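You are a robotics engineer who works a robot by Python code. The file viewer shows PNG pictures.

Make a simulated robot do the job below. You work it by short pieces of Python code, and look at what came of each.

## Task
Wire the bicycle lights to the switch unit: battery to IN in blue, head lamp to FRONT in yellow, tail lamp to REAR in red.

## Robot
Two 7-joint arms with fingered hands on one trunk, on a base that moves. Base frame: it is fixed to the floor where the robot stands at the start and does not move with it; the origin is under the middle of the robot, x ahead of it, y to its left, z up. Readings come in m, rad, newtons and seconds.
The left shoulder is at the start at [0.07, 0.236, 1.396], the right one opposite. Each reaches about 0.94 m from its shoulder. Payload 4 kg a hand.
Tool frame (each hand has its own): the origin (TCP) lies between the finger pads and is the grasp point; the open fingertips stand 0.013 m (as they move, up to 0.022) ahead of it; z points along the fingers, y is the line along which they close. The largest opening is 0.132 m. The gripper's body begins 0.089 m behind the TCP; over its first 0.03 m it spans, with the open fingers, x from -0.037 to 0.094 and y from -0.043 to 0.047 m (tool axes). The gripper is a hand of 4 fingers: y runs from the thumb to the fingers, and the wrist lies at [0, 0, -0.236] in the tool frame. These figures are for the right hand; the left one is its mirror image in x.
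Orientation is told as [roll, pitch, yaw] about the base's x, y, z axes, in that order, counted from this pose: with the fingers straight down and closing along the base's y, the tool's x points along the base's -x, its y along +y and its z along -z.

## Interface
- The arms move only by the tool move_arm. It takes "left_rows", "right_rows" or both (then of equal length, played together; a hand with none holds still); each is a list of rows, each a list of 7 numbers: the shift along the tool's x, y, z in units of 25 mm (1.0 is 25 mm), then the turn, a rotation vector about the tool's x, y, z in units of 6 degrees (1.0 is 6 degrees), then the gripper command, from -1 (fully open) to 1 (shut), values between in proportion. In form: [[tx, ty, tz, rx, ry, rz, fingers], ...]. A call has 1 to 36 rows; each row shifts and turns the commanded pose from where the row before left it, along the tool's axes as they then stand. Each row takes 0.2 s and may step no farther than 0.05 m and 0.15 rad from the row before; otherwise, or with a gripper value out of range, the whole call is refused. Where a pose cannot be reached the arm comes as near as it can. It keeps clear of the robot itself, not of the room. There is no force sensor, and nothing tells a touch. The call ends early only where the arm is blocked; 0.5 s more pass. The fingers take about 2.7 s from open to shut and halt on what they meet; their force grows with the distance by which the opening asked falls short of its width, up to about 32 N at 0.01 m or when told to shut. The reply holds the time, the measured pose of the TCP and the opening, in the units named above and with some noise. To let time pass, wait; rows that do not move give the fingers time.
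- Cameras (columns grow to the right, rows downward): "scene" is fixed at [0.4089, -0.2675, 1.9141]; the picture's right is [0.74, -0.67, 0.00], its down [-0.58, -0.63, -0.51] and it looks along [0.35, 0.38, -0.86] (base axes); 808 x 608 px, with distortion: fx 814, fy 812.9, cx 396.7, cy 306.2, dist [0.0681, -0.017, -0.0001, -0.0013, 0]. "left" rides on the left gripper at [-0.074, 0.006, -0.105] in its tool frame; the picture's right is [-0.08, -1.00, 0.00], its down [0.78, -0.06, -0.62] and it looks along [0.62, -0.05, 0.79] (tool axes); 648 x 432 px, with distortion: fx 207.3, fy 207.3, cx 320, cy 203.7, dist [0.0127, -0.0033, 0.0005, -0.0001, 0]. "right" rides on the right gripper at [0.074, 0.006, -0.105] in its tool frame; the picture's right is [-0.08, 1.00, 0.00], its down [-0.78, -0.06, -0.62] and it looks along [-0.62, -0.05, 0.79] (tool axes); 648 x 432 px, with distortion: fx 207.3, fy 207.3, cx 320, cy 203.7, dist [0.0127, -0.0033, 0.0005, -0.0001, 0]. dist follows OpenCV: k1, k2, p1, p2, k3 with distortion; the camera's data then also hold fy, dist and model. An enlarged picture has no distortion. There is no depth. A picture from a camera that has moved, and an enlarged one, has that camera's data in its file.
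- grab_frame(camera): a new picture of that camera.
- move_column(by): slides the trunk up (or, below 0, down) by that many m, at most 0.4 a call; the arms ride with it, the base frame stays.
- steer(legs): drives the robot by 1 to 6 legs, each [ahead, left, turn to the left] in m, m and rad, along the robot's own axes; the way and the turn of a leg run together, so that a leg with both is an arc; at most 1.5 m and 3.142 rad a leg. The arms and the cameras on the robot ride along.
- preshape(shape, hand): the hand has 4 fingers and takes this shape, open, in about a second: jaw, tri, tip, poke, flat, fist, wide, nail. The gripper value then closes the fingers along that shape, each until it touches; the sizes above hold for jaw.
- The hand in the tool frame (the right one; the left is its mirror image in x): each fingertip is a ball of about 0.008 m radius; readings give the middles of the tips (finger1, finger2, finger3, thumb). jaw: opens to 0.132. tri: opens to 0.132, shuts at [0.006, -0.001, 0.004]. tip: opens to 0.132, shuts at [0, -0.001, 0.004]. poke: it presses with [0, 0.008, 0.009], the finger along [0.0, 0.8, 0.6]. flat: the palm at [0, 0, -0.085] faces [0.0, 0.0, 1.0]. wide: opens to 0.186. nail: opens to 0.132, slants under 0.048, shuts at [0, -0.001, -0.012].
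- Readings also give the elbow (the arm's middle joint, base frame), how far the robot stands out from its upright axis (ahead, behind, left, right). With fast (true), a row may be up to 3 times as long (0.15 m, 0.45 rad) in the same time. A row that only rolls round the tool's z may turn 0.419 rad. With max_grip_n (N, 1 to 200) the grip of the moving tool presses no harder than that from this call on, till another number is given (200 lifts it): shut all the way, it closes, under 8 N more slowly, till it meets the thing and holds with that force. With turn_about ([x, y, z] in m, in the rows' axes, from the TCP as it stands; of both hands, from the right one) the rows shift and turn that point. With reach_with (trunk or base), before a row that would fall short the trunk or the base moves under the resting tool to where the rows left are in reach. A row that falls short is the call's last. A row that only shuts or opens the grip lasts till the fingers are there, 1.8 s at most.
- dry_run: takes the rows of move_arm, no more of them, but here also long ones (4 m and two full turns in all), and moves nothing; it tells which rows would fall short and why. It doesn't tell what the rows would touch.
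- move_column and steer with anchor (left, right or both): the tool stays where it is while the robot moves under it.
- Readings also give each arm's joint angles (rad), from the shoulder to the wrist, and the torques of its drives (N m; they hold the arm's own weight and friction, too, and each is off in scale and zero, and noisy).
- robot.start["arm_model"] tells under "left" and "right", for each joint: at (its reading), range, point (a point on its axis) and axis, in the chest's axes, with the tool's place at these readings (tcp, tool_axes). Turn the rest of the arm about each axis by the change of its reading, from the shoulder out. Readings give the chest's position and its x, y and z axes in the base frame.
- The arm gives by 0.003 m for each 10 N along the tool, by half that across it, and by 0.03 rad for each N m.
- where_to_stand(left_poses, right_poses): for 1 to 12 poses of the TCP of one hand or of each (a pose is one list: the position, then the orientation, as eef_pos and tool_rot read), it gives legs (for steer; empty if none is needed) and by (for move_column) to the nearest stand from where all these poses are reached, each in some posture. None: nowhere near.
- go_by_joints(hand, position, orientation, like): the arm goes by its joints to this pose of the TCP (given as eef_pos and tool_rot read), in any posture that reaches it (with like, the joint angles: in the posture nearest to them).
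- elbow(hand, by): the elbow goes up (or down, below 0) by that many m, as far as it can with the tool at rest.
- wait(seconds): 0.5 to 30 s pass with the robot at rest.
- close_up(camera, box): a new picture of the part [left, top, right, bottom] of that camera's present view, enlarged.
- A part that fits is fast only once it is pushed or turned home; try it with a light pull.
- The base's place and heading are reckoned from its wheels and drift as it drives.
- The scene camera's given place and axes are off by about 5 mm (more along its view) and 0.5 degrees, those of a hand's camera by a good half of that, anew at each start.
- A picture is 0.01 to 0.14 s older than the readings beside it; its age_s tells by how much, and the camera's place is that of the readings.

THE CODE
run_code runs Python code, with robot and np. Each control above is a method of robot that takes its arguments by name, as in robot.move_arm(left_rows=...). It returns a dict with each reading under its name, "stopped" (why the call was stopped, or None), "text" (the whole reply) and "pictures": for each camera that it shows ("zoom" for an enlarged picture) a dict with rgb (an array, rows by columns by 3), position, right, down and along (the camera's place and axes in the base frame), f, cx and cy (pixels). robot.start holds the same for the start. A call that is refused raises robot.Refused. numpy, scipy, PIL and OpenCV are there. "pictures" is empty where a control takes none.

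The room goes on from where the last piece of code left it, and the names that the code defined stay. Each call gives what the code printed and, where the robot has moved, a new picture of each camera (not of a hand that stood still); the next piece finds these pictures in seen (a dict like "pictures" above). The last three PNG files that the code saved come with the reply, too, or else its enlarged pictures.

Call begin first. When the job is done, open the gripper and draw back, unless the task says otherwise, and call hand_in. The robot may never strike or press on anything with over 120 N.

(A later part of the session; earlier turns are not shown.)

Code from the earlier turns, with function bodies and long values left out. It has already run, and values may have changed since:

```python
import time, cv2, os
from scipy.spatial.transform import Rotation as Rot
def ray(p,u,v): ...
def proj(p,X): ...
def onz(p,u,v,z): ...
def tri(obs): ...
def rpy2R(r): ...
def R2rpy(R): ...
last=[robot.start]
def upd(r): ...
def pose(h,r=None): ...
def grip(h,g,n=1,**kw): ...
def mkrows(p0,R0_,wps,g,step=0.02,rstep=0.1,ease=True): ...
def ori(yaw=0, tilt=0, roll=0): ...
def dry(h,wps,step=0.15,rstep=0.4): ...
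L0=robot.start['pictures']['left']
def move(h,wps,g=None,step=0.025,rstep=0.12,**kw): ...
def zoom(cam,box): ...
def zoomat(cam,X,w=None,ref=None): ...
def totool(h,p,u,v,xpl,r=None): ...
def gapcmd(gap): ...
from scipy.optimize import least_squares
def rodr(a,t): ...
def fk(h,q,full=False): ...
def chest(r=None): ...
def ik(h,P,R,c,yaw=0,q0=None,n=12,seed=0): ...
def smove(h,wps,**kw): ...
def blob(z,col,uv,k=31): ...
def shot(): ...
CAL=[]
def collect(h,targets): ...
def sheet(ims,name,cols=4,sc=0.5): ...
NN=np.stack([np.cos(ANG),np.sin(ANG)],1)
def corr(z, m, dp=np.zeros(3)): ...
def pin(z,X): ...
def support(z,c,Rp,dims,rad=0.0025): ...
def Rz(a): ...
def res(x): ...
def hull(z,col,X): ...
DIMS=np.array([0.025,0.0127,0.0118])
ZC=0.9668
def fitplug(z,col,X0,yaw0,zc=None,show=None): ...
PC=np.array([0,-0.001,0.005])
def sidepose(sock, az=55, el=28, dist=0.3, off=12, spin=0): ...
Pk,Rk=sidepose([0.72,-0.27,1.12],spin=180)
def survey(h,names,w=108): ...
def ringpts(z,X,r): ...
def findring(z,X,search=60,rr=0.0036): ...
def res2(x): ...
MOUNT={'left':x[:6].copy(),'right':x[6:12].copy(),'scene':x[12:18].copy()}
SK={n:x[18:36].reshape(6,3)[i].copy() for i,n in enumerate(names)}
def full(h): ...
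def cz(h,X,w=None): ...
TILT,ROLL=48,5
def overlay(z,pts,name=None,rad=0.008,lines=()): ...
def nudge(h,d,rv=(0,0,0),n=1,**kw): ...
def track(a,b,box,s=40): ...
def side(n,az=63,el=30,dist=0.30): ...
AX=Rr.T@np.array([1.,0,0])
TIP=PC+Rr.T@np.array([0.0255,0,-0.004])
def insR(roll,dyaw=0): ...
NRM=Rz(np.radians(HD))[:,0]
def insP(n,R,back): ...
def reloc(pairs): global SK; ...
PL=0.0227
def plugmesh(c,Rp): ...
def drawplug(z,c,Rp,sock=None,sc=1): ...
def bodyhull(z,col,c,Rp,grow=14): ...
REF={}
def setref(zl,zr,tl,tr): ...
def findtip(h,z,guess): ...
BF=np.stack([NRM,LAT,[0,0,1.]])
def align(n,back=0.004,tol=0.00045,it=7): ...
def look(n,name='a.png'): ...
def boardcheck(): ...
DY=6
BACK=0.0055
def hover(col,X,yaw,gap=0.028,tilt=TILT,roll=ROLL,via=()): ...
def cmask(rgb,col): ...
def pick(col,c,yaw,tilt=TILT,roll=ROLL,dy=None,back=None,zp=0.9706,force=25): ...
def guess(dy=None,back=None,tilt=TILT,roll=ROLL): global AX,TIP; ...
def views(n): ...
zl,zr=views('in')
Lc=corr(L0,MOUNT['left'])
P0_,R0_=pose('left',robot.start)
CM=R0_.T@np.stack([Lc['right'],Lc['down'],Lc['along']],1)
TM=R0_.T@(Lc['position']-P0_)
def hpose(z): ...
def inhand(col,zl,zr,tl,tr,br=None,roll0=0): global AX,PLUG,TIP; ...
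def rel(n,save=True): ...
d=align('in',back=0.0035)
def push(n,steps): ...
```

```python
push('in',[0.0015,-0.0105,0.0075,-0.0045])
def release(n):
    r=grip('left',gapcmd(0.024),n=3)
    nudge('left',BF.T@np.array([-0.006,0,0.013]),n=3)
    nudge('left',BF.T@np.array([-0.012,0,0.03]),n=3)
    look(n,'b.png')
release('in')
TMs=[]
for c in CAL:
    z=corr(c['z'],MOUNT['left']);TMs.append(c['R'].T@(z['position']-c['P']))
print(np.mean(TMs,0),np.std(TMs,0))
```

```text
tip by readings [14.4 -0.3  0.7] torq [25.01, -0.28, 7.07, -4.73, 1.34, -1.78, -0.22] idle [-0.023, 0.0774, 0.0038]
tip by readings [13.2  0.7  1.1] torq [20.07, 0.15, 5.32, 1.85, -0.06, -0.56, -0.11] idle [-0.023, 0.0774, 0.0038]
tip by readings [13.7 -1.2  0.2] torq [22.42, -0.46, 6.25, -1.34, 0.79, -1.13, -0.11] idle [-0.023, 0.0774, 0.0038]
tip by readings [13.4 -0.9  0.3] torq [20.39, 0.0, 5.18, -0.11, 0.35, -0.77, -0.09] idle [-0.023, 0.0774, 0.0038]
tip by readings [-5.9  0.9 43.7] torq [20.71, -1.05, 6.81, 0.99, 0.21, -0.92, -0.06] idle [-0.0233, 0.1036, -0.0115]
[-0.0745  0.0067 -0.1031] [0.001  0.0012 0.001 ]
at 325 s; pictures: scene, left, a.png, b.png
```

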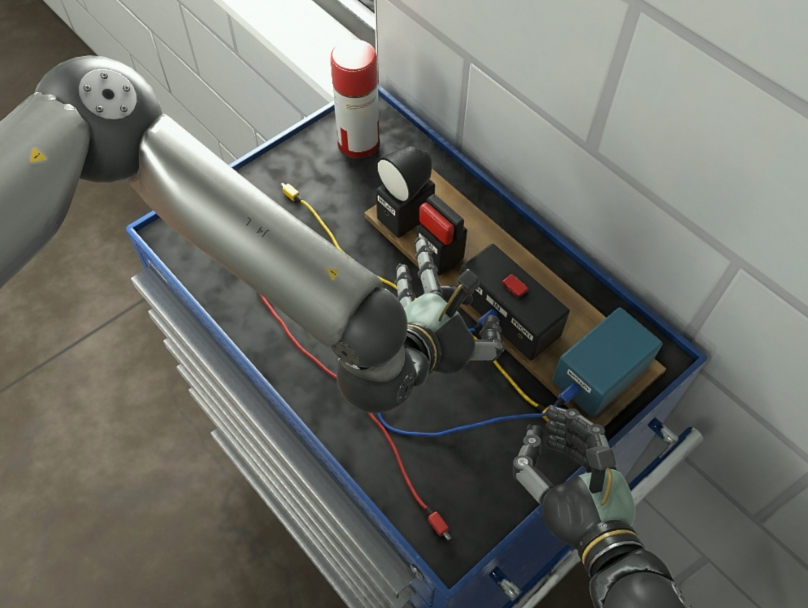

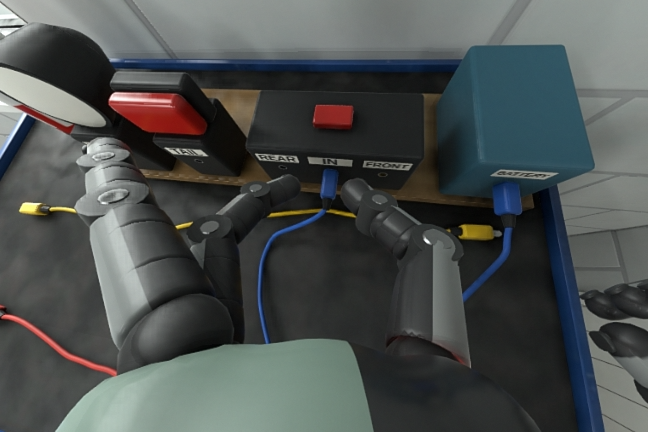

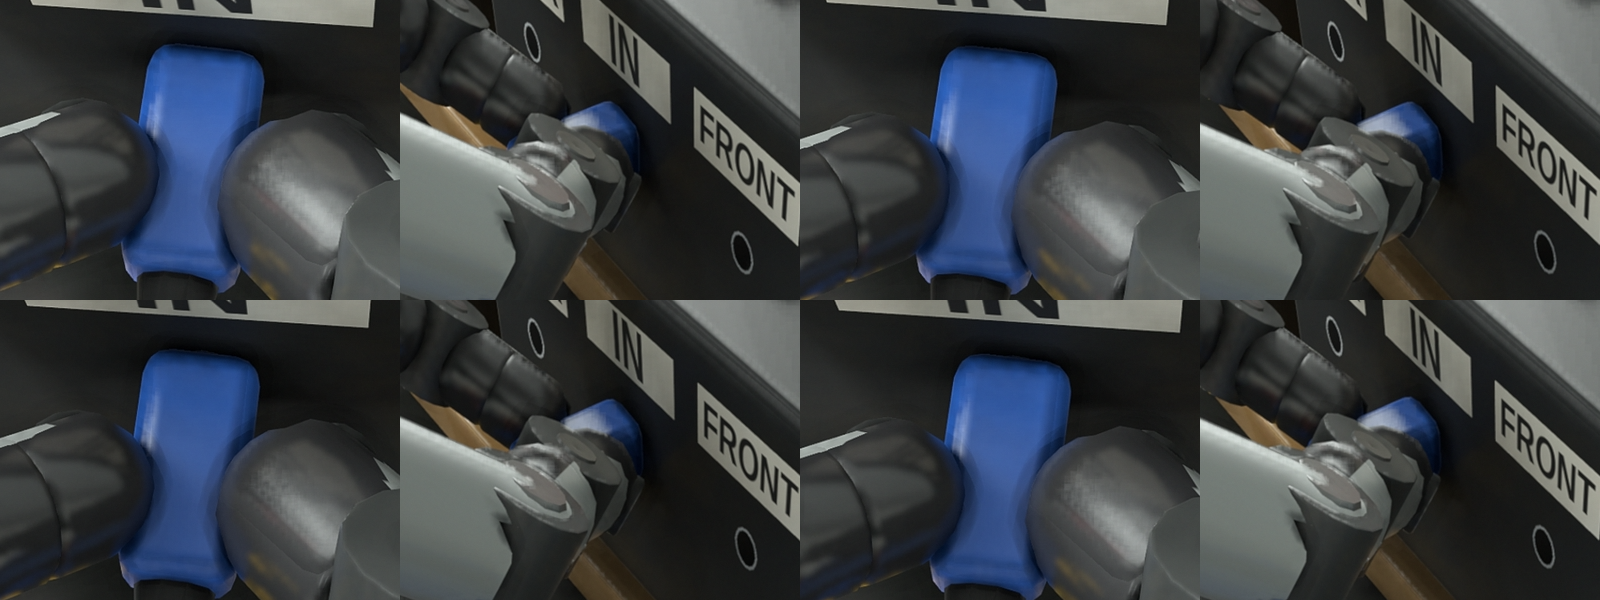

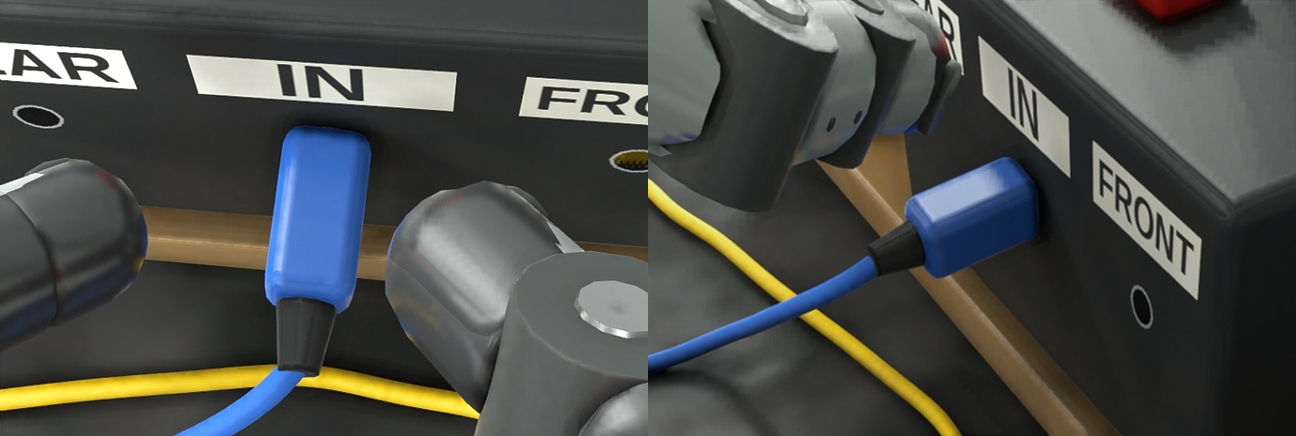

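```python
TM=np.array([-0.0745,0.0067,-0.1031])
r=smove('left',[([0.78,0.06,1.12],ori(5,48,5)),([0.76,0.30,1.12],ori(40,30,5))])
wp=[([0.80,0.41,1.06],ori(95,15,4)),([0.806,0.41,0.975],ori(95,15,4)),([0.806,0.43,1.03],ori(95,15,4)),([0.80,0.65,1.05],ori(95,25,0)),([0.52,0.63,1.05],ori(90,15,0)),([0.6,0.5,1.05],ori(40,15,4)),([0.76,0.41,0.98],ori(0,15,4))]
print(dry('left',wp,0.06,0.25))
q0=np.array(last[0]['left_joint angles'])
for c in ([0.14,-0.1,1.426],[0.2,0.05,1.426],[0.2,0.1,1.35],[0.15,0.05,1.35]):
    q=q0;out=[]
    for P,R in wp:
        o=ik('left',P,R,np.array(c),q0=q);out.append(float(o[0][0]) if o else None)
        if o:q=o[0][1]
    print(c,out)
```

```text
left at [0.761  0.3011 1.1192] err mm [ 1.   1.1 -0.8] deg [ 0.   0.2 -0.2] gap 0.0274
left hand would fall short: row 6, 7, 8, 9, 10, 11, 12, 13 (row 6: joint 3 at its end (1 is at the shoulder); short by 0.043 m and 0.0 rad; another posture of the arm reaches the last pose; with reach_with the robot looks for a place from which the rows are in reach)
left fingertips at the last pose, as now bent (base frame): [[0.78, 0.509, 1.006], [0.762, 0.428, 0.978], [0.736, 0.509, 0.994], [0.762, 0.385, 0.977]]
[0.14, -0.1, 1.426] [None, None, None, None, 0.16, 0.22, 0.15]
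[0.2, 0.05, 1.426] [0.19, 0.21, 0.19, 0.15, 0.46, 0.32, 0.0]
[0.2, 0.1, 1.35] [0.15, 0.2, 0.18, 0.1, None, 0.02, 0.33]
[0.15, 0.05, 1.35] [0.1, 0.16, 0.13, 0.0, None, 0.03, 0.37]
at 328 s; pictures: scene, left
```

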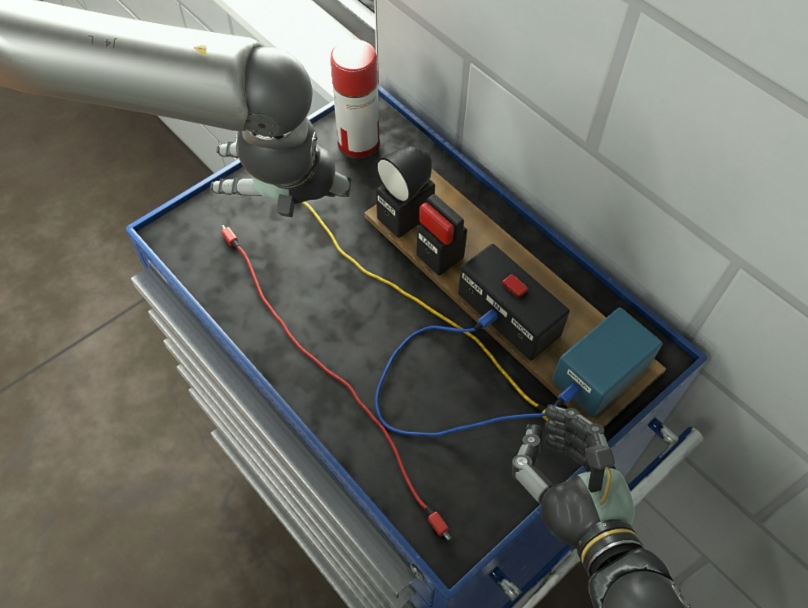

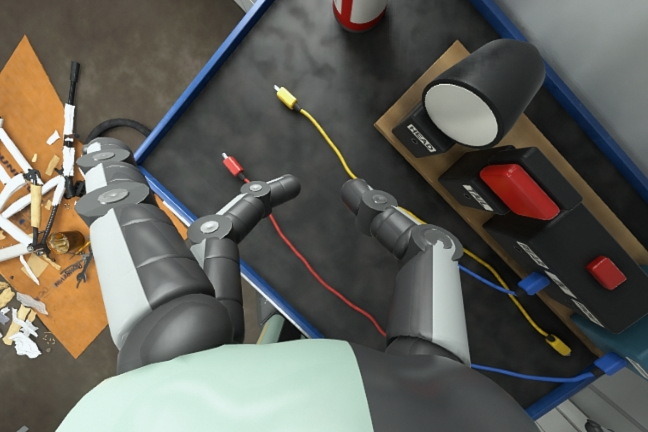

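```python
def parkright():
    P,R=pose('right');b=last[0]['robot x, y, heading']
    smove('right',[(P+[-0.01,-0.02,0.05],R),(np.array([b[0]+0.47,b[1]-0.33,1.14]),Rk)])
def drive(x,y):
    b=last[0]['robot x, y, heading'];d=Rz(-b[2])@np.array([x-b[0],y-b[1],0])
    r=upd(robot.steer(legs=[[float(d[0]),float(d[1]),0]]));print('base',r['robot x, y, heading'],r['left_eef_pos'],r['right_eef_pos'])
parkright()
smove('left',[([0.72,0.25,1.12],ori(50,20,4))])
drive(0.20,0.06)
cY,yY=hover('yellow',np.array([0.806,0.412,ZC]),np.radians(92),tilt=15,roll=4)
```

```text
right at [ 0.612  -0.4276  1.1378] err mm [ 0.6 -0.2 -2.2] deg [ 0.1 -0.2 -0.1] gap 0.0047
left at [0.7217 0.2517 1.1191] err mm [ 1.7  1.7 -0.9] deg [ 0.2 -0.  -0.2] gap 0.0274
base [0.2026, 0.0592, -0.001] [0.7796, 0.4089, 1.1191] [0.6689, -0.2703, 1.1382]
left at [0.8068 0.4041 1.0015] err mm [ 1.1 -1.5 -0.2] deg [0.1 0.2 0. ] gap 0.0274
[1.646, 0.442, -2.225, 1.112, -1.276, 0.201, -0.768]
plug [0.8049 0.4137] yaw 92.6 rms px 0.6
at 338 s; pictures: scene, right, left, b.png
```

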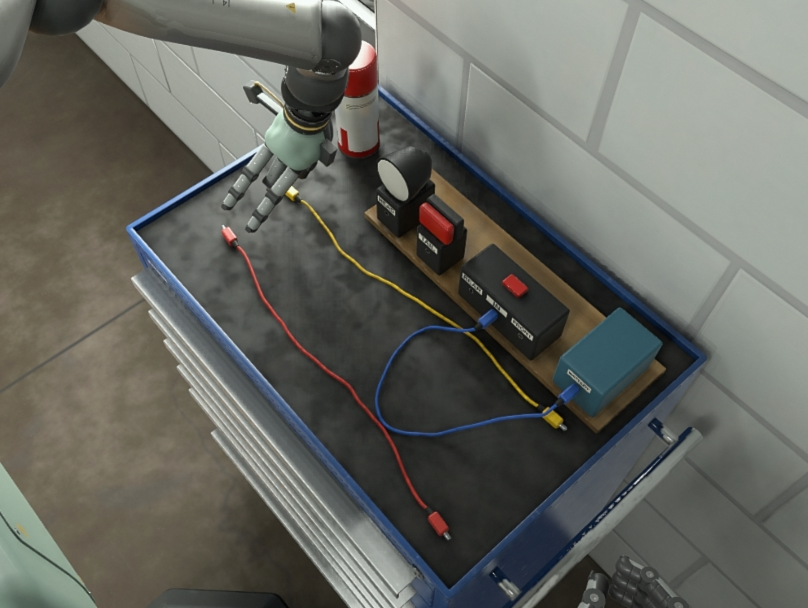

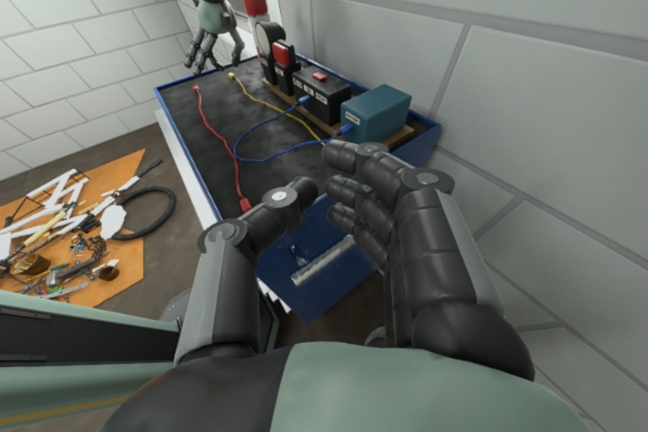

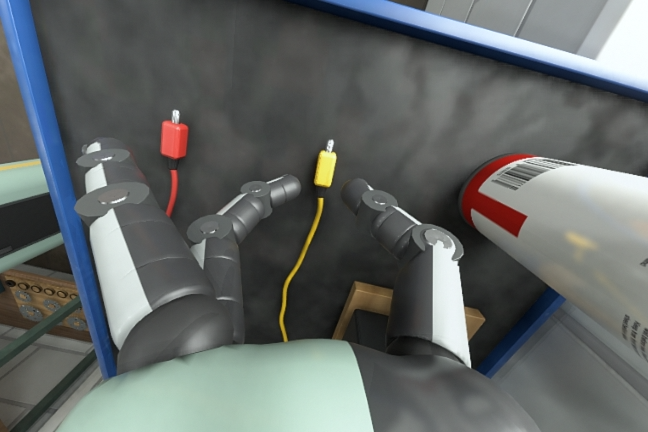

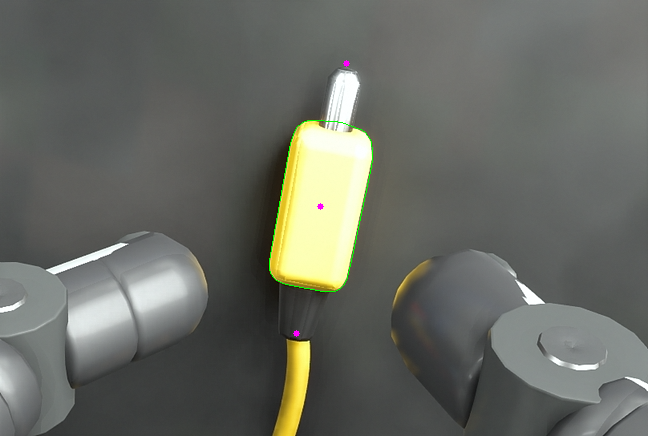

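```python
def pick(col,c,yaw,tilt=TILT,roll=ROLL,dy=None,back=None,zp=0.9704,force=25,lift=0.04):
    dy=DY if dy is None else dy;back=BACK if back is None else back
    Rg=ori(np.degrees(yaw)+dy,tilt,roll);ax=Rz(yaw)[:,0]
    T=c-back*ax;T[2]=zp
    r=smove('left',[(T+[0,0,0.006]-Rg@PC,Rg)],step=0.008)
    z=cz('left',c,w=140);c,yaw=fitplug(z,col,c,yaw);ax=Rz(yaw)[:,0]
    P,R=hpose(z);P[2]=(P[2]+pose('left')[0][2])/2;T=c-back*ax;T[2]=zp;e=T-(P+R@PC)
    nudge('left',[e[0],e[1],e[2]*0.3],n=1);r=nudge('left',[0,0,e[2]*0.7],n=2)
    z=cz('left',c,w=140);c,yaw=fitplug(z,col,c,yaw);P,R=hpose(z)
    print('pinch rel plug mm',np.round(Rz(yaw).T@(P+R@PC-c)*1000,1),'TCP z',P[2],r['left_eef_pos'][2],r['left_joint torques'])
    r=grip('left',1,n=4,max_grip_n=8);r=grip('left',1,n=2,max_grip_n=force);print(r['left_fingertips'],r['left_finger_gap'])
    r=nudge('left',[0,0,lift],n=5);P,R=pose('left');print('gap',r['left_finger_gap'])
    z2=cz('left',P+R@PC,w=140);sheet([z['rgb'],z2['rgb']],'a.png',cols=2,sc=1)
pick('yellow',cY,yY,tilt=15,roll=4,dy=3,back=0.001,zp=0.9712,force=18)
if last[0]['left_finger_gap']>0.006:
    r=smove('left',[([0.80,0.50,1.03],ori(95,18,2)),([0.79,0.63,1.04],ori(90,25,0))],step=0.01)
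```

```text
left at [0.8059 0.4123 0.9814] err mm [ 1.5  0.9 -0.7] deg [0.  0.2 0.2] gap 0.0274
plug [0.8054 0.4128] yaw 92.4 rms px 0.6
plug [0.8043 0.4127] yaw 92.3 rms px 0.5
pinch rel plug mm [-1.5  0.7  6.1] TCP z 0.9777702514886825 0.9774 [22.74, -1.25, 4.02, -0.85, -0.29, 0.05, -0.16]
[[-0.0225, 0.0797, 0.0031], [0.0004, 0.0106, 0.0033], [0.0229, 0.08, 0.0031], [0.0, -0.0137, 0.003]] 0.0115
gap 0.0115
left at [0.7902 0.6307 1.0413] err mm [0.2 0.7 1.3] deg [-0.1 -0.2 -0. ] gap 0.0115
at 351 s; pictures: scene, left, a.png
```

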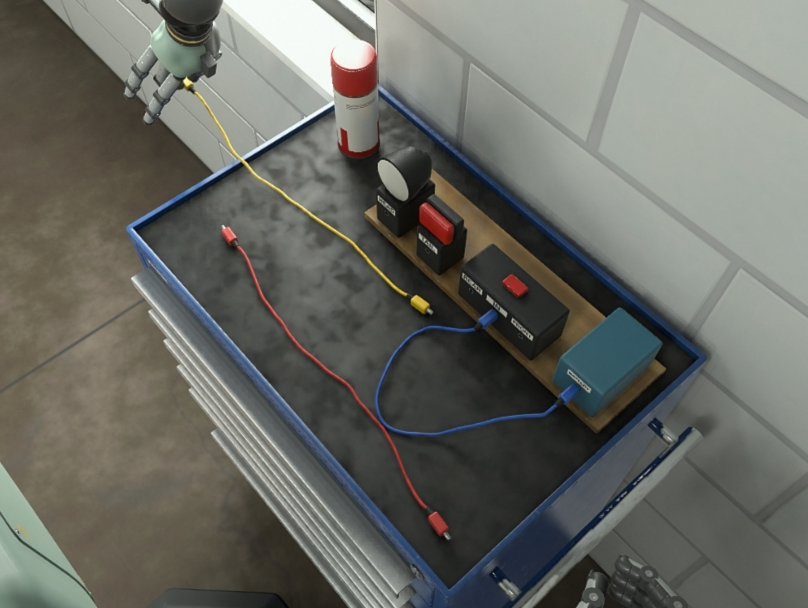

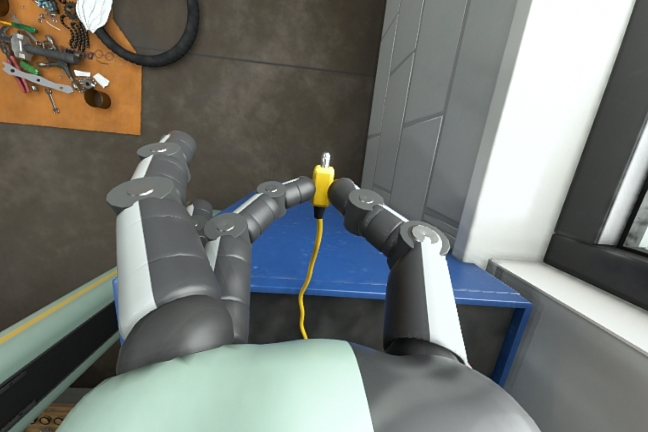

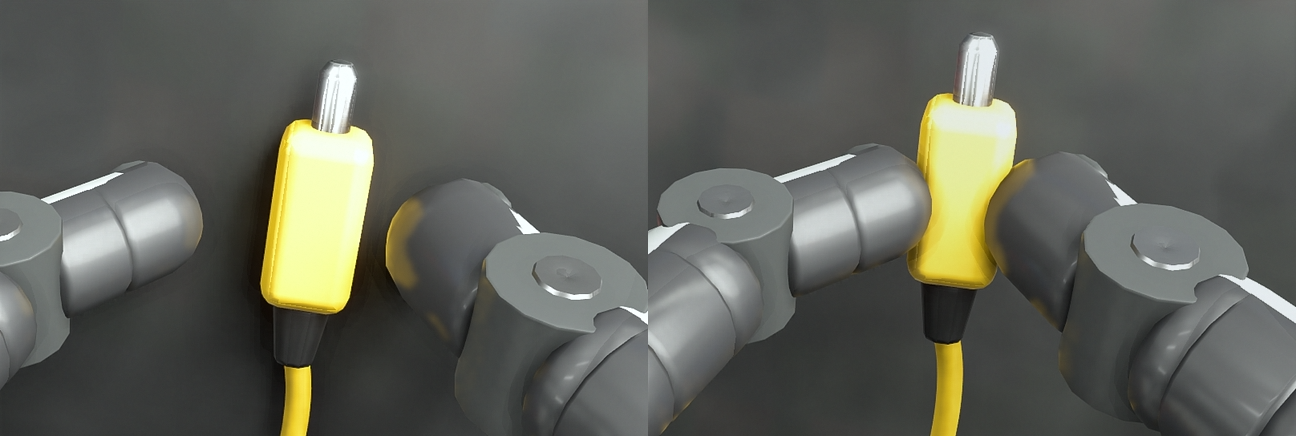

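```python
r=smove('left',[([0.65,0.63,1.05],ori(90,18,0)),([0.50,0.63,1.05],ori(90,10,0)),([0.46,0.64,1.05],ori(90,10,0))],step=0.012)
print(r['left_joint angles'])
Sc=full('scene');m=cmask(Sc['rgb'],'yellow')
```

```text
left at [0.4614 0.6403 1.0479] err mm [ 1.4  0.3 -2.1] deg [-0.1  0.1 -0.2] gap 0.0115
[1.529, 1.897, -1.77, 2.091, -1.388, -0.278, -1.388]
at 358 s; pictures: scene, left
```

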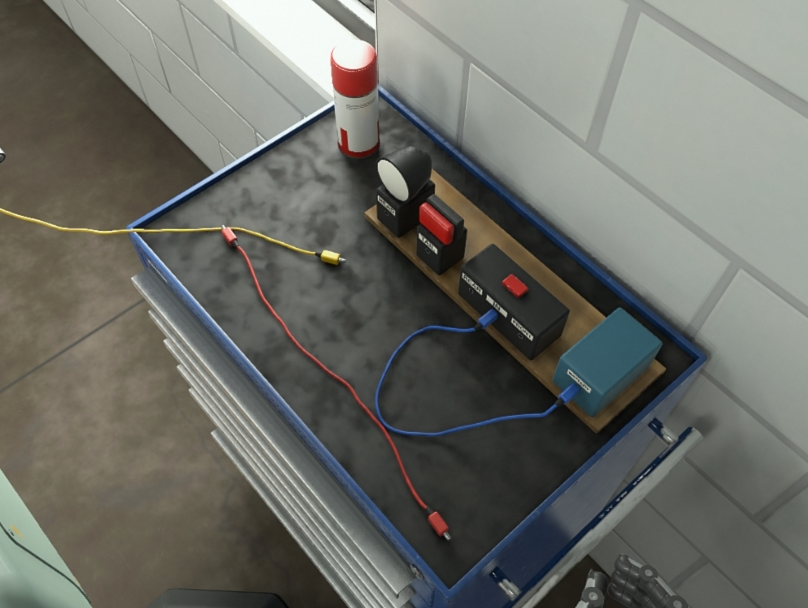

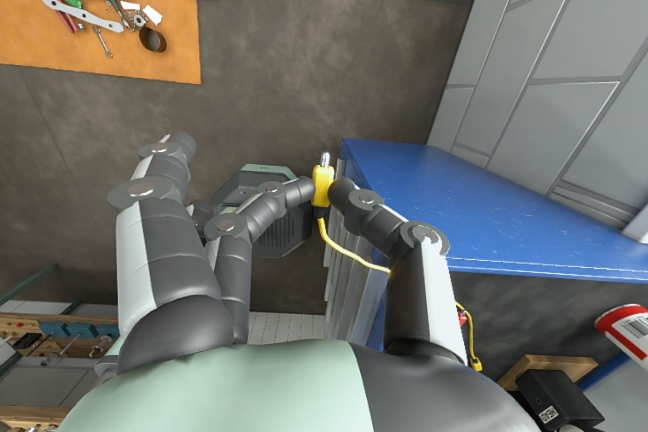

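```python
Rs=ori(3,15,4)
r=smove('left',[([0.52,0.60,1.10],ori(70,12,2)),([0.64,0.52,1.10],ori(30,15,4)),([0.75,0.44,1.04],Rs),([0.775,0.42,0.99],Rs)],step=0.015,rstep=0.08);print(r['left_joint angles'])
```

```text
left at [0.7747 0.422  0.9907] err mm [-0.3  2.   0.7] deg [-0.1 -0.1  0.2] gap 0.011
[-1.162, 2.463, 0.428, 1.74, -0.583, -0.079, -2.131]
at 365 s; pictures: scene, left
```

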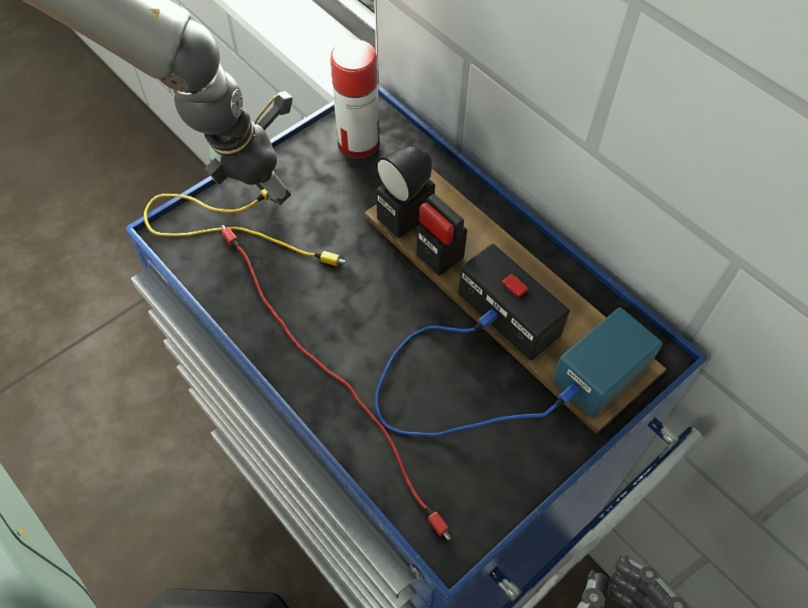

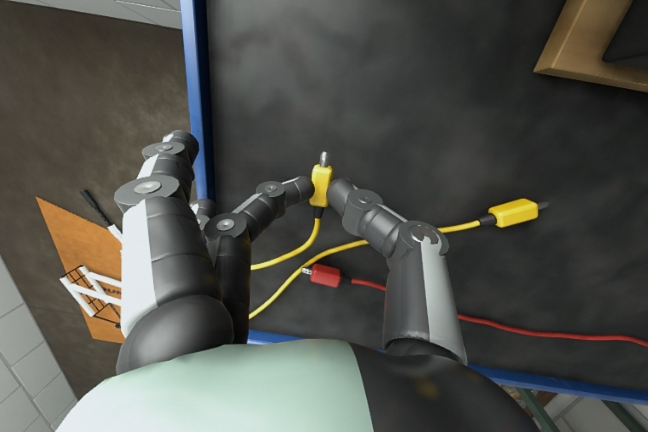

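```python
Rs=ori(-5,15,4)
r=smove('left',[([0.775,0.387,0.99],Rs),([0.775,0.387,0.9785],Rs)],step=0.006)
grip('left',gapcmd(0.028),n=3)
r=smove('left',[([0.775,0.387,1.02],Rs),([0.72,0.42,1.15],ori(-5,20,4))]);print(r['left_joint angles'])
```

```text
NOT MOVED: left hand would fall short: row 2 (row 2: joint 1, 2 at its end (1 is at the shoulder); short by 0.005 m and 0.0 rad; another posture of the arm reaches the last pose; with reach_with the robot looks for a place from which the rows are in reach)
left fingertips at the last pose, as now bent (base frame): [[0.805, 0.462, 0.988], [0.778, 0.398, 0.976], [0.761, 0.467, 0.976], [0.775, 0.374, 0.977]]
Traceback (most recent call last):
  File "code81", line 2, in <module>
    r=smove('left',[([0.775,0.387,0.99],Rs),([0.775,0.387,0.9785],Rs)],step=0.006)
  File "code18", line 4, in smove
    print('NOT MOVED:',t);raise RuntimeError('reach')
                          ^^^^^^^^^^^^^^^^^^^^^^^^^^^
RuntimeError: reach
at 365 s; pictures: scene
```

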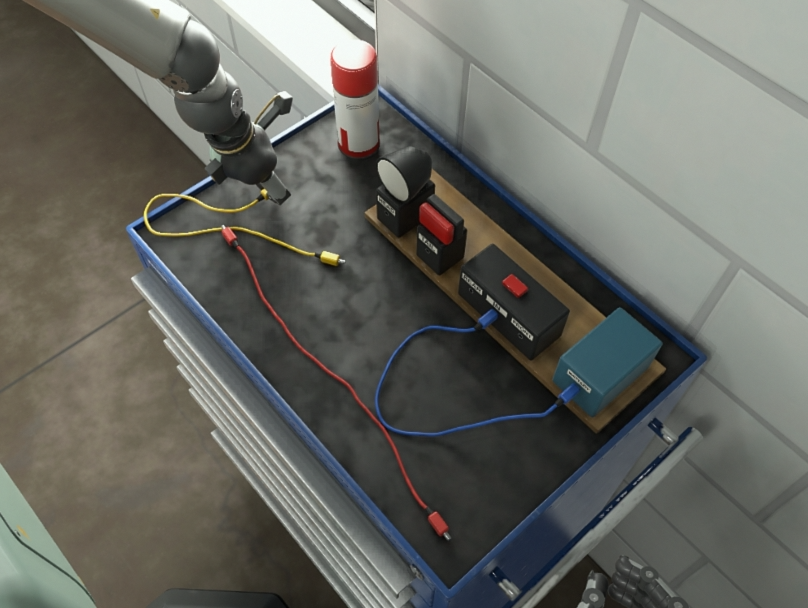

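```python
r=upd(robot.move_column(by=-0.06,anchor='left'));print(r['left_eef_pos'],r['left_joint angles'],r['right_eef_pos'])
r=smove('left',[([0.765,0.387,0.99],Rs),([0.765,0.387,0.9785],Rs)],step=0.006)
grip('left',gapcmd(0.028),n=3)
r=smove('left',[([0.765,0.387,1.02],Rs),([0.70,0.45,1.18],ori(-5,20,4))]);print(r['left_joint angles'])
```

```text
[0.7761, 0.4228, 0.9917] [-0.991, 2.442, 0.41, 1.822, -0.665, -0.01, -2.115] [0.6694, -0.2722, 1.079]
left at [0.7647 0.3852 0.9777] err mm [-0.3 -1.8 -0.8] deg [-0.  -0.   0.4] gap 0.0111
left at [0.6985 0.4511 1.1781] err mm [-1.5  1.1 -1.9] deg [-0.1  0.  -0.4] gap 0.0285
[-0.279, 2.11, 0.325, 2.161, -1.049, 0.134, -2.367]
at 373 s; pictures: scene, right, left
```

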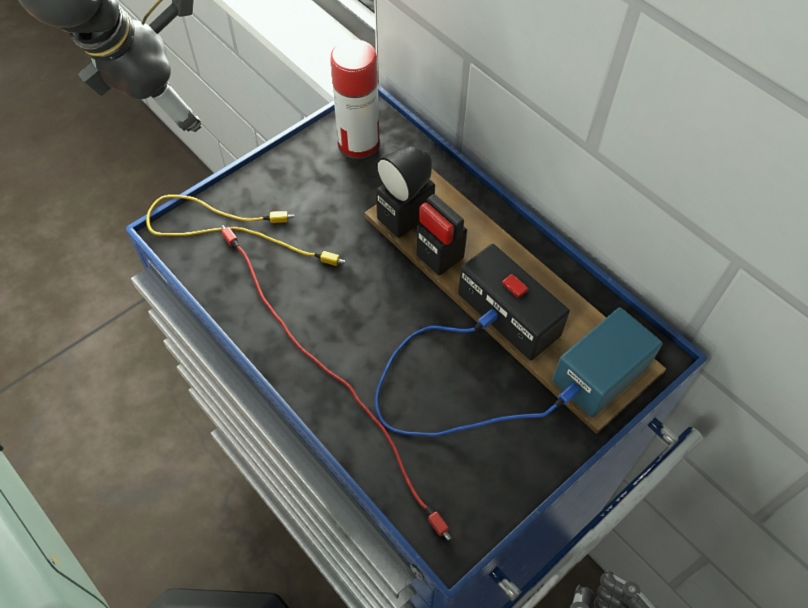

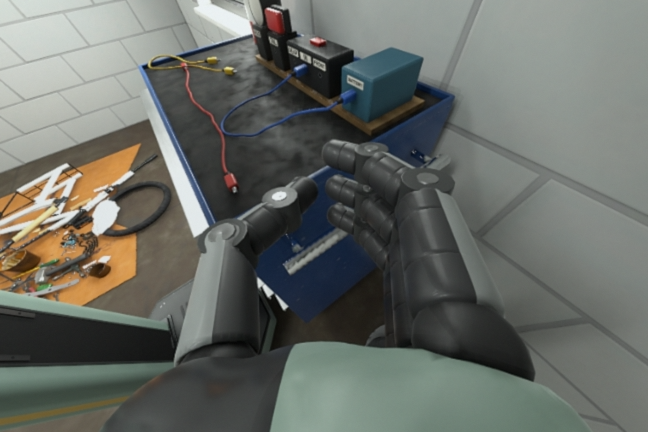

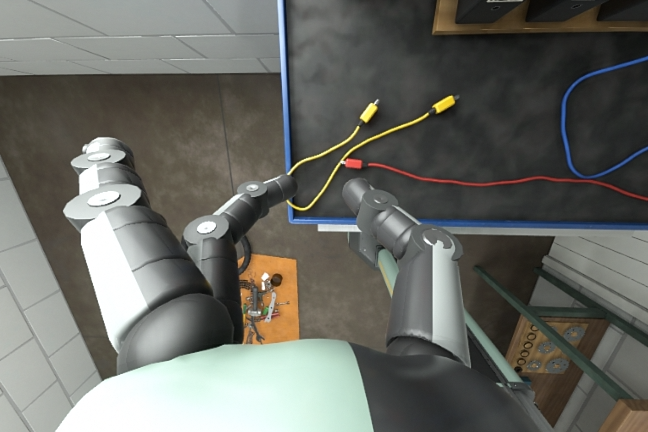

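```python
f=full('left');XR=onz(f,444,104,ZC);XL=onz(f,369,112,ZC)
cR,yR=fitplug(cz('left',XR),'yellow',XR,-0.95,show='a.png');cL,yL=fitplug(cz('left',XL),'yellow',XL,-0.7,show='b.png')
guess()
def stands(poses,cands,q0=np.array([1.7,0.5,-2.1,1.6,-0.9,-0.6,-2.0])):
    for c in cands:
        out=[]
        for P,R in poses:
            o=ik('left',P,R,np.array(c),q0=q0);out.append(float(o[0][0]) if o else None)
        print(c,out)
poses=[(cR+[0,0,0.008],ori(np.degrees(yR)+DY,48,5)),(cR+[0,0,0.1],ori(np.degrees(yR)+DY,48,5)),(insP('front',insR(15),0.03),insR(15)),(insP('front',insR(15),-0.015),insR(15)),(insP('head',insR(5),-0.01),insR(5))]
stands(poses,[(0.2,0.06,1.426),(0.2,0.0,1.426),(0.15,0.0,1.426),(0.15,0.06,1.426),(0.15,-0.05,1.426),(0.15,0.03,1.366)])
```

```text
plug [0.7743 0.2835] yaw -61.2 rms px 1.8
plug [0.7653 0.3895] yaw -37.6 rms px 0.7
(0.2, 0.06, 1.426) [None, None, 0.37, 0.35, 0.66]
(0.2, 0.0, 1.426) [None, None, 0.07, 0.38, 0.47]
(0.15, 0.0, 1.426) [None, None, 0.38, 0.43, 0.47]
(0.15, 0.06, 1.426) [None, None, 0.34, 0.27, 0.61]
(0.15, -0.05, 1.426) [None, None, 0.37, 0.41, 0.36]
(0.15, 0.03, 1.366) [None, None, 0.1, 0.32, 0.62]
at 373 s; pictures: a.png, b.png
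```

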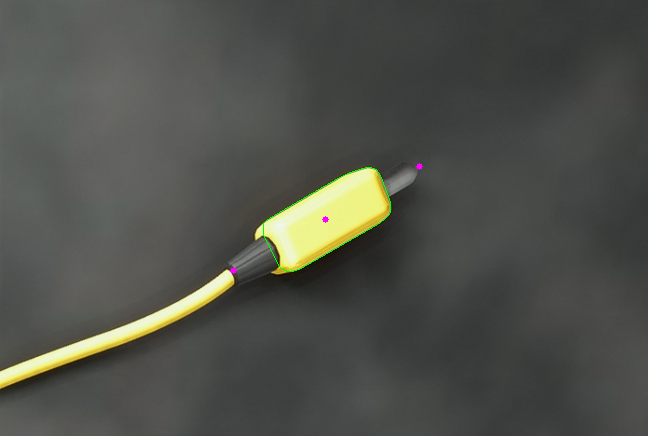

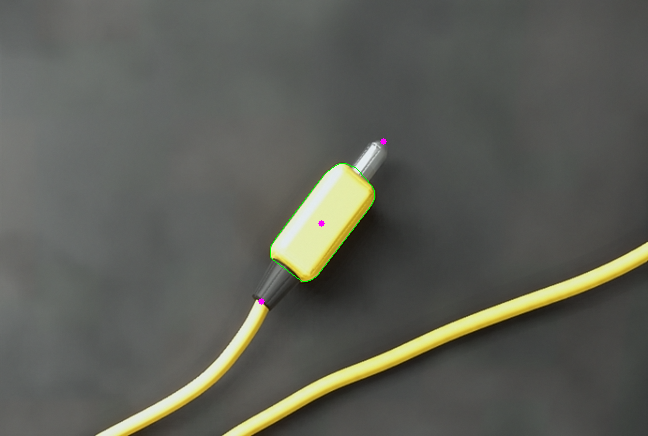

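```python
poses=[(cR+[0,0,0.008],ori(np.degrees(yR)+DY,48,5)),(cR+[0,0,0.1],ori(np.degrees(yR)+DY,48,5)),(cR+[-0.02,0,0.06],ori(-10,48,5))]
stands(poses,[(0.2,0.15,1.426),(0.2,0.22,1.426),(0.2,0.3,1.426),(0.15,0.22,1.426),(0.15,0.3,1.426),(0.2,0.22,1.366)])
for o in ik('left',*poses[0],np.array([0.2,0.22,1.426]),n=15): print(o)
```

```text
(0.2, 0.15, 1.426) [None, None, 0.42]
(0.2, 0.22, 1.426) [None, None, 0.52]
(0.2, 0.3, 1.426) [0.0, 0.0, 0.39]
(0.15, 0.22, 1.426) [None, 0.0, 0.63]
(0.15, 0.3, 1.426) [0.0, 0.0, 0.54]
(0.2, 0.22, 1.366) [None, 0.0, 0.31]
(np.float64(0.71), array([ 0.37,  0.6 , -0.64,  1.73, -0.76, -0.45,  2.24]), array([0.4 , 0.64, 1.16]))
(np.float64(0.57), array([ 0.26,  0.45, -0.41,  1.71, -0.9 , -0.54,  2.11]), array([0.38, 0.6 , 1.13]))
(np.float64(0.33), array([ 0.16,  0.12, -0.01,  1.67, -1.14, -0.77,  1.84]), array([0.35, 0.49, 1.09]))
at 373 s; pictures: none, as the robot has not moved
```

```python
r=upd(robot.move_column(by=0.06))
def byjoints(h,P,R,q0):
    c,C=chest();o=ik(h,P,R,c,q0=np.array(q0));print(o)
    r=upd(robot.go_by_joints(hand=h,position=[float(v) for v in P],orientation=[float(v) for v in R2rpy(R)],like=[float(v) for v in o[0][1]]));print(r[h+'_joint angles'],r[h+'_eef_pos']);return r
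smove('left',[([0.62,0.58,1.30],ori(40,10,0))])
byjoints('left',[0.70,0.36,1.27],ori(70,5,0),[2.3,0.8,-2.2,1.7,-1.2,0.3,-1.2])
print(dry('left',[(cR+[0,0,0.1],ori(119,0,4)),(cR+[0,0,0.008],ori(119,0,4)),(cR+[0,0,0.04],ori(119,0,4)),([0.77,0.19,1.0],ori(195,0,4)),([0.77,0.19,0.975],ori(195,0,4))],0.05,0.2))
```

```text
left at [0.6189 0.5811 1.2999] err mm [-1.1  1.1 -0.1] deg [-0.  -0.5  0. ] gap 0.0285
[(np.float64(0.16), array([ 2.48,  0.71, -2.36,  1.91, -1.31,  0.5 , -0.93]), array([0.46, 0.5 , 1.63]))]
[2.503, 0.709, -2.374, 1.929, -1.299, 0.513, -0.915] [0.7005, 0.3589, 1.2698]
every row is in reach
left fingertips at the last pose, as now bent (base frame): [[0.774, 0.087, 0.994], [0.776, 0.169, 0.972], [0.818, 0.098, 0.996], [0.764, 0.214, 0.97]]
at 382 s; pictures: scene, right, left
```

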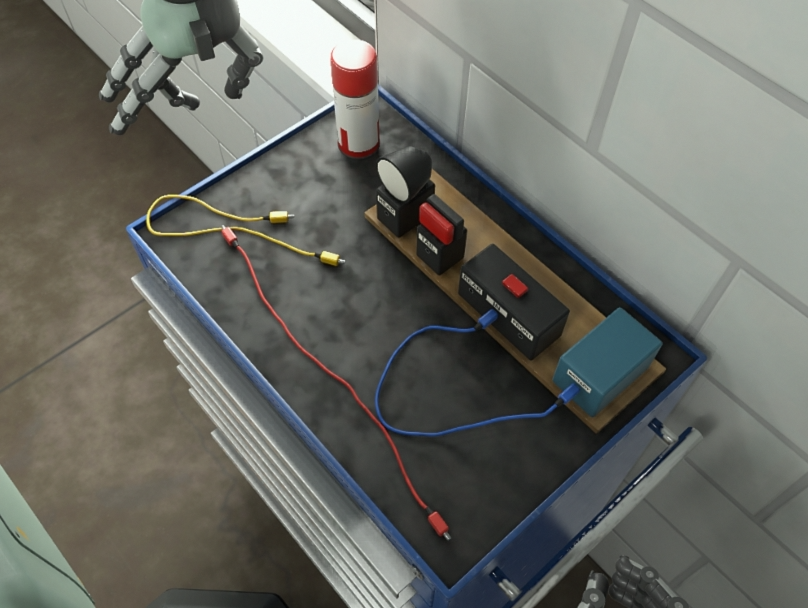

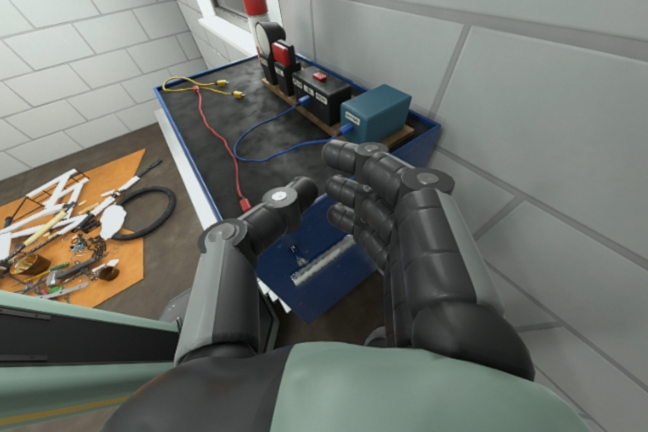

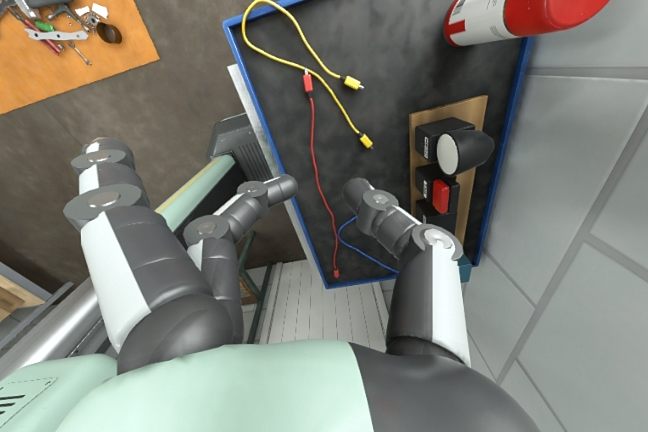

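```python
DY=2
cR,yRr=hover('yellow',cR,yR+np.pi,tilt=0,roll=4)
DY=6
pick('yellow',cR,yRr,tilt=0,roll=4,dy=2,back=0.0,zp=0.9715,force=18,lift=0.02)
if last[0]['left_finger_gap']>0.006:
    Rs=ori(205,0,4)
    r=smove('left',[([0.755,0.23,1.0],ori(175,0,4)),([0.765,0.205,0.998],Rs),([0.765,0.205,0.9785],Rs)],step=0.008,rstep=0.08)
    grip('left',gapcmd(0.028),n=3)
    r=smove('left',[([0.765,0.205,1.02],Rs),([0.74,0.22,1.10],Rs),([0.74,0.25,1.10],ori(100,0,4)),([0.74,0.25,1.10],ori(20,30,4))],rstep=0.14)
```

```text
left at [0.7755 0.28   1.0038] err mm [-0.6  1.2  1.9] deg [-0.  -0.3 -0.1] gap 0.0285
[1.723, 0.517, -2.194, 1.454, -1.038, 0.257, -0.086]
plug [0.7718 0.2809] yaw 119.9 rms px 2.3
left at [0.7718 0.2807 0.9806] err mm [ 0.6  0.1 -2. ] deg [-0.2  0.3 -0.1] gap 0.0285
plug [0.7735 0.2807] yaw 119.3 rms px 3.0
plug [0.7724 0.2803] yaw 119.5 rms px 3.6
pinch rel plug mm [-0.6 -0.1  4.7] TCP z 0.9765904923854375 0.9774 [21.04, -0.54, 5.17, 0.14, -0.01, 0.0, -0.15]
[[-0.0231, 0.0796, 0.0022], [-0.0003, 0.0124, 0.0051], [0.0233, 0.0817, 0.0033], [0.0, -0.0127, 0.004]] 0.0069
gap 0.0069
left at [0.7666 0.2051 0.9777] err mm [ 1.6  0.1 -0.8] deg [0.2 0.  0.1] gap 0.0069
left at [0.7378 0.25   1.1001] err mm [-2.2  0.   0.1] deg [ 0.2 -0.2  0.1] gap 0.0267
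at 406 s; pictures: scene, left, b.png, a.png
```

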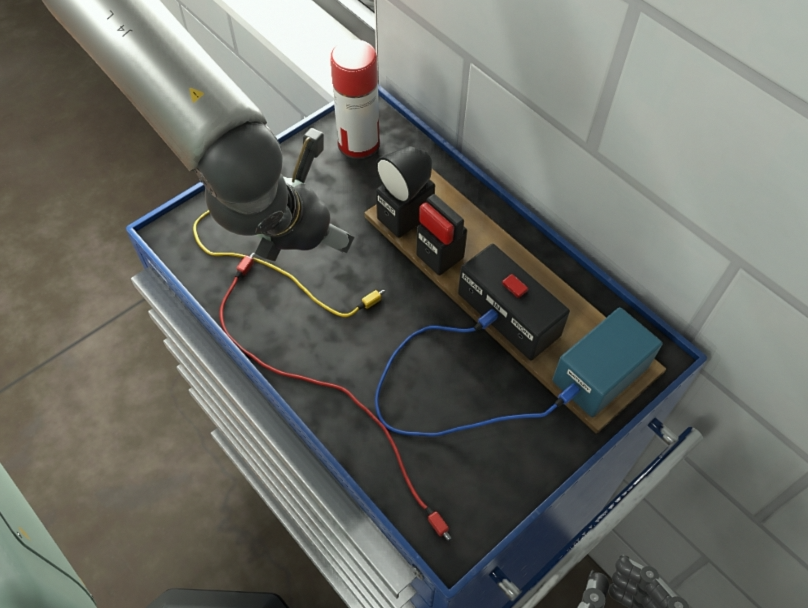

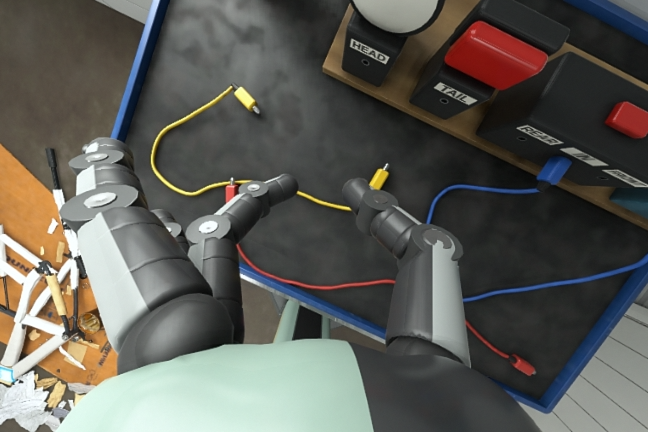

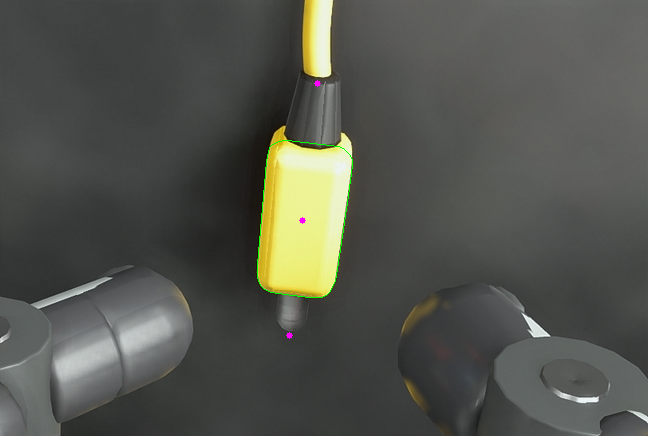

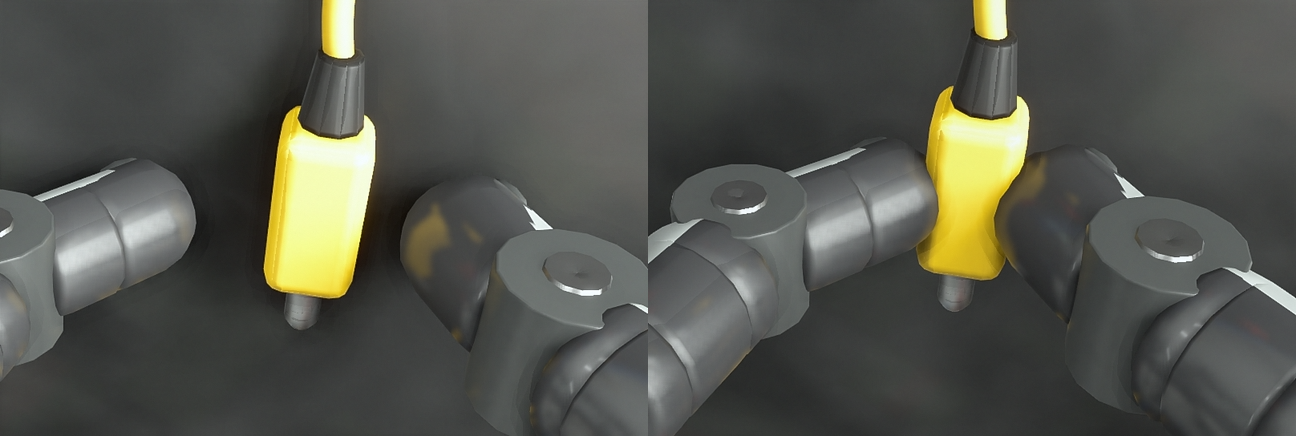

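```python
Sc=corr(seen['scene'],MOUNT['scene']);X=onz(Sc,372,299,ZC)
cR,yR=fitplug(cz('scene',X),'yellow',X,-0.2)
cR,yR=hover('yellow',cR,yR)
pick('yellow',cR,yR)
```

```text
plug [0.7732 0.1917] yaw -4.9 rms px 0.7
left at [0.7646 0.1936 0.9997] err mm [ 0.1  0.9 -0.5] deg [-0.   0.3  0.4] gap 0.0267
[1.557, 0.389, -2.225, 1.969, -1.009, -1.089, -1.614]
plug [0.774  0.1919] yaw -4.9 rms px 0.6
left at [0.7665 0.193  0.9813] err mm [ 1.7 -0.   1.5] deg [-0.   0.4 -0.2] gap 0.0267
plug [0.7735 0.1922] yaw -4.9 rms px 0.6
plug [0.7745 0.1908] yaw -5.2 rms px 0.9
pinch rel plug mm [-6.  -2.2  5.2] TCP z 0.975437313694924 0.9749 [14.93, -0.06, 2.25, 2.58, -0.15, 0.58, -0.3]
[[-0.0231, 0.0785, 0.0028], [0.0002, 0.0087, 0.0034], [0.0227, 0.0885, -0.0023], [-0.0004, -0.0146, 0.0029]] 0.0096
gap 0.0086
at 416 s; pictures: scene, left, b.png, a.png
```

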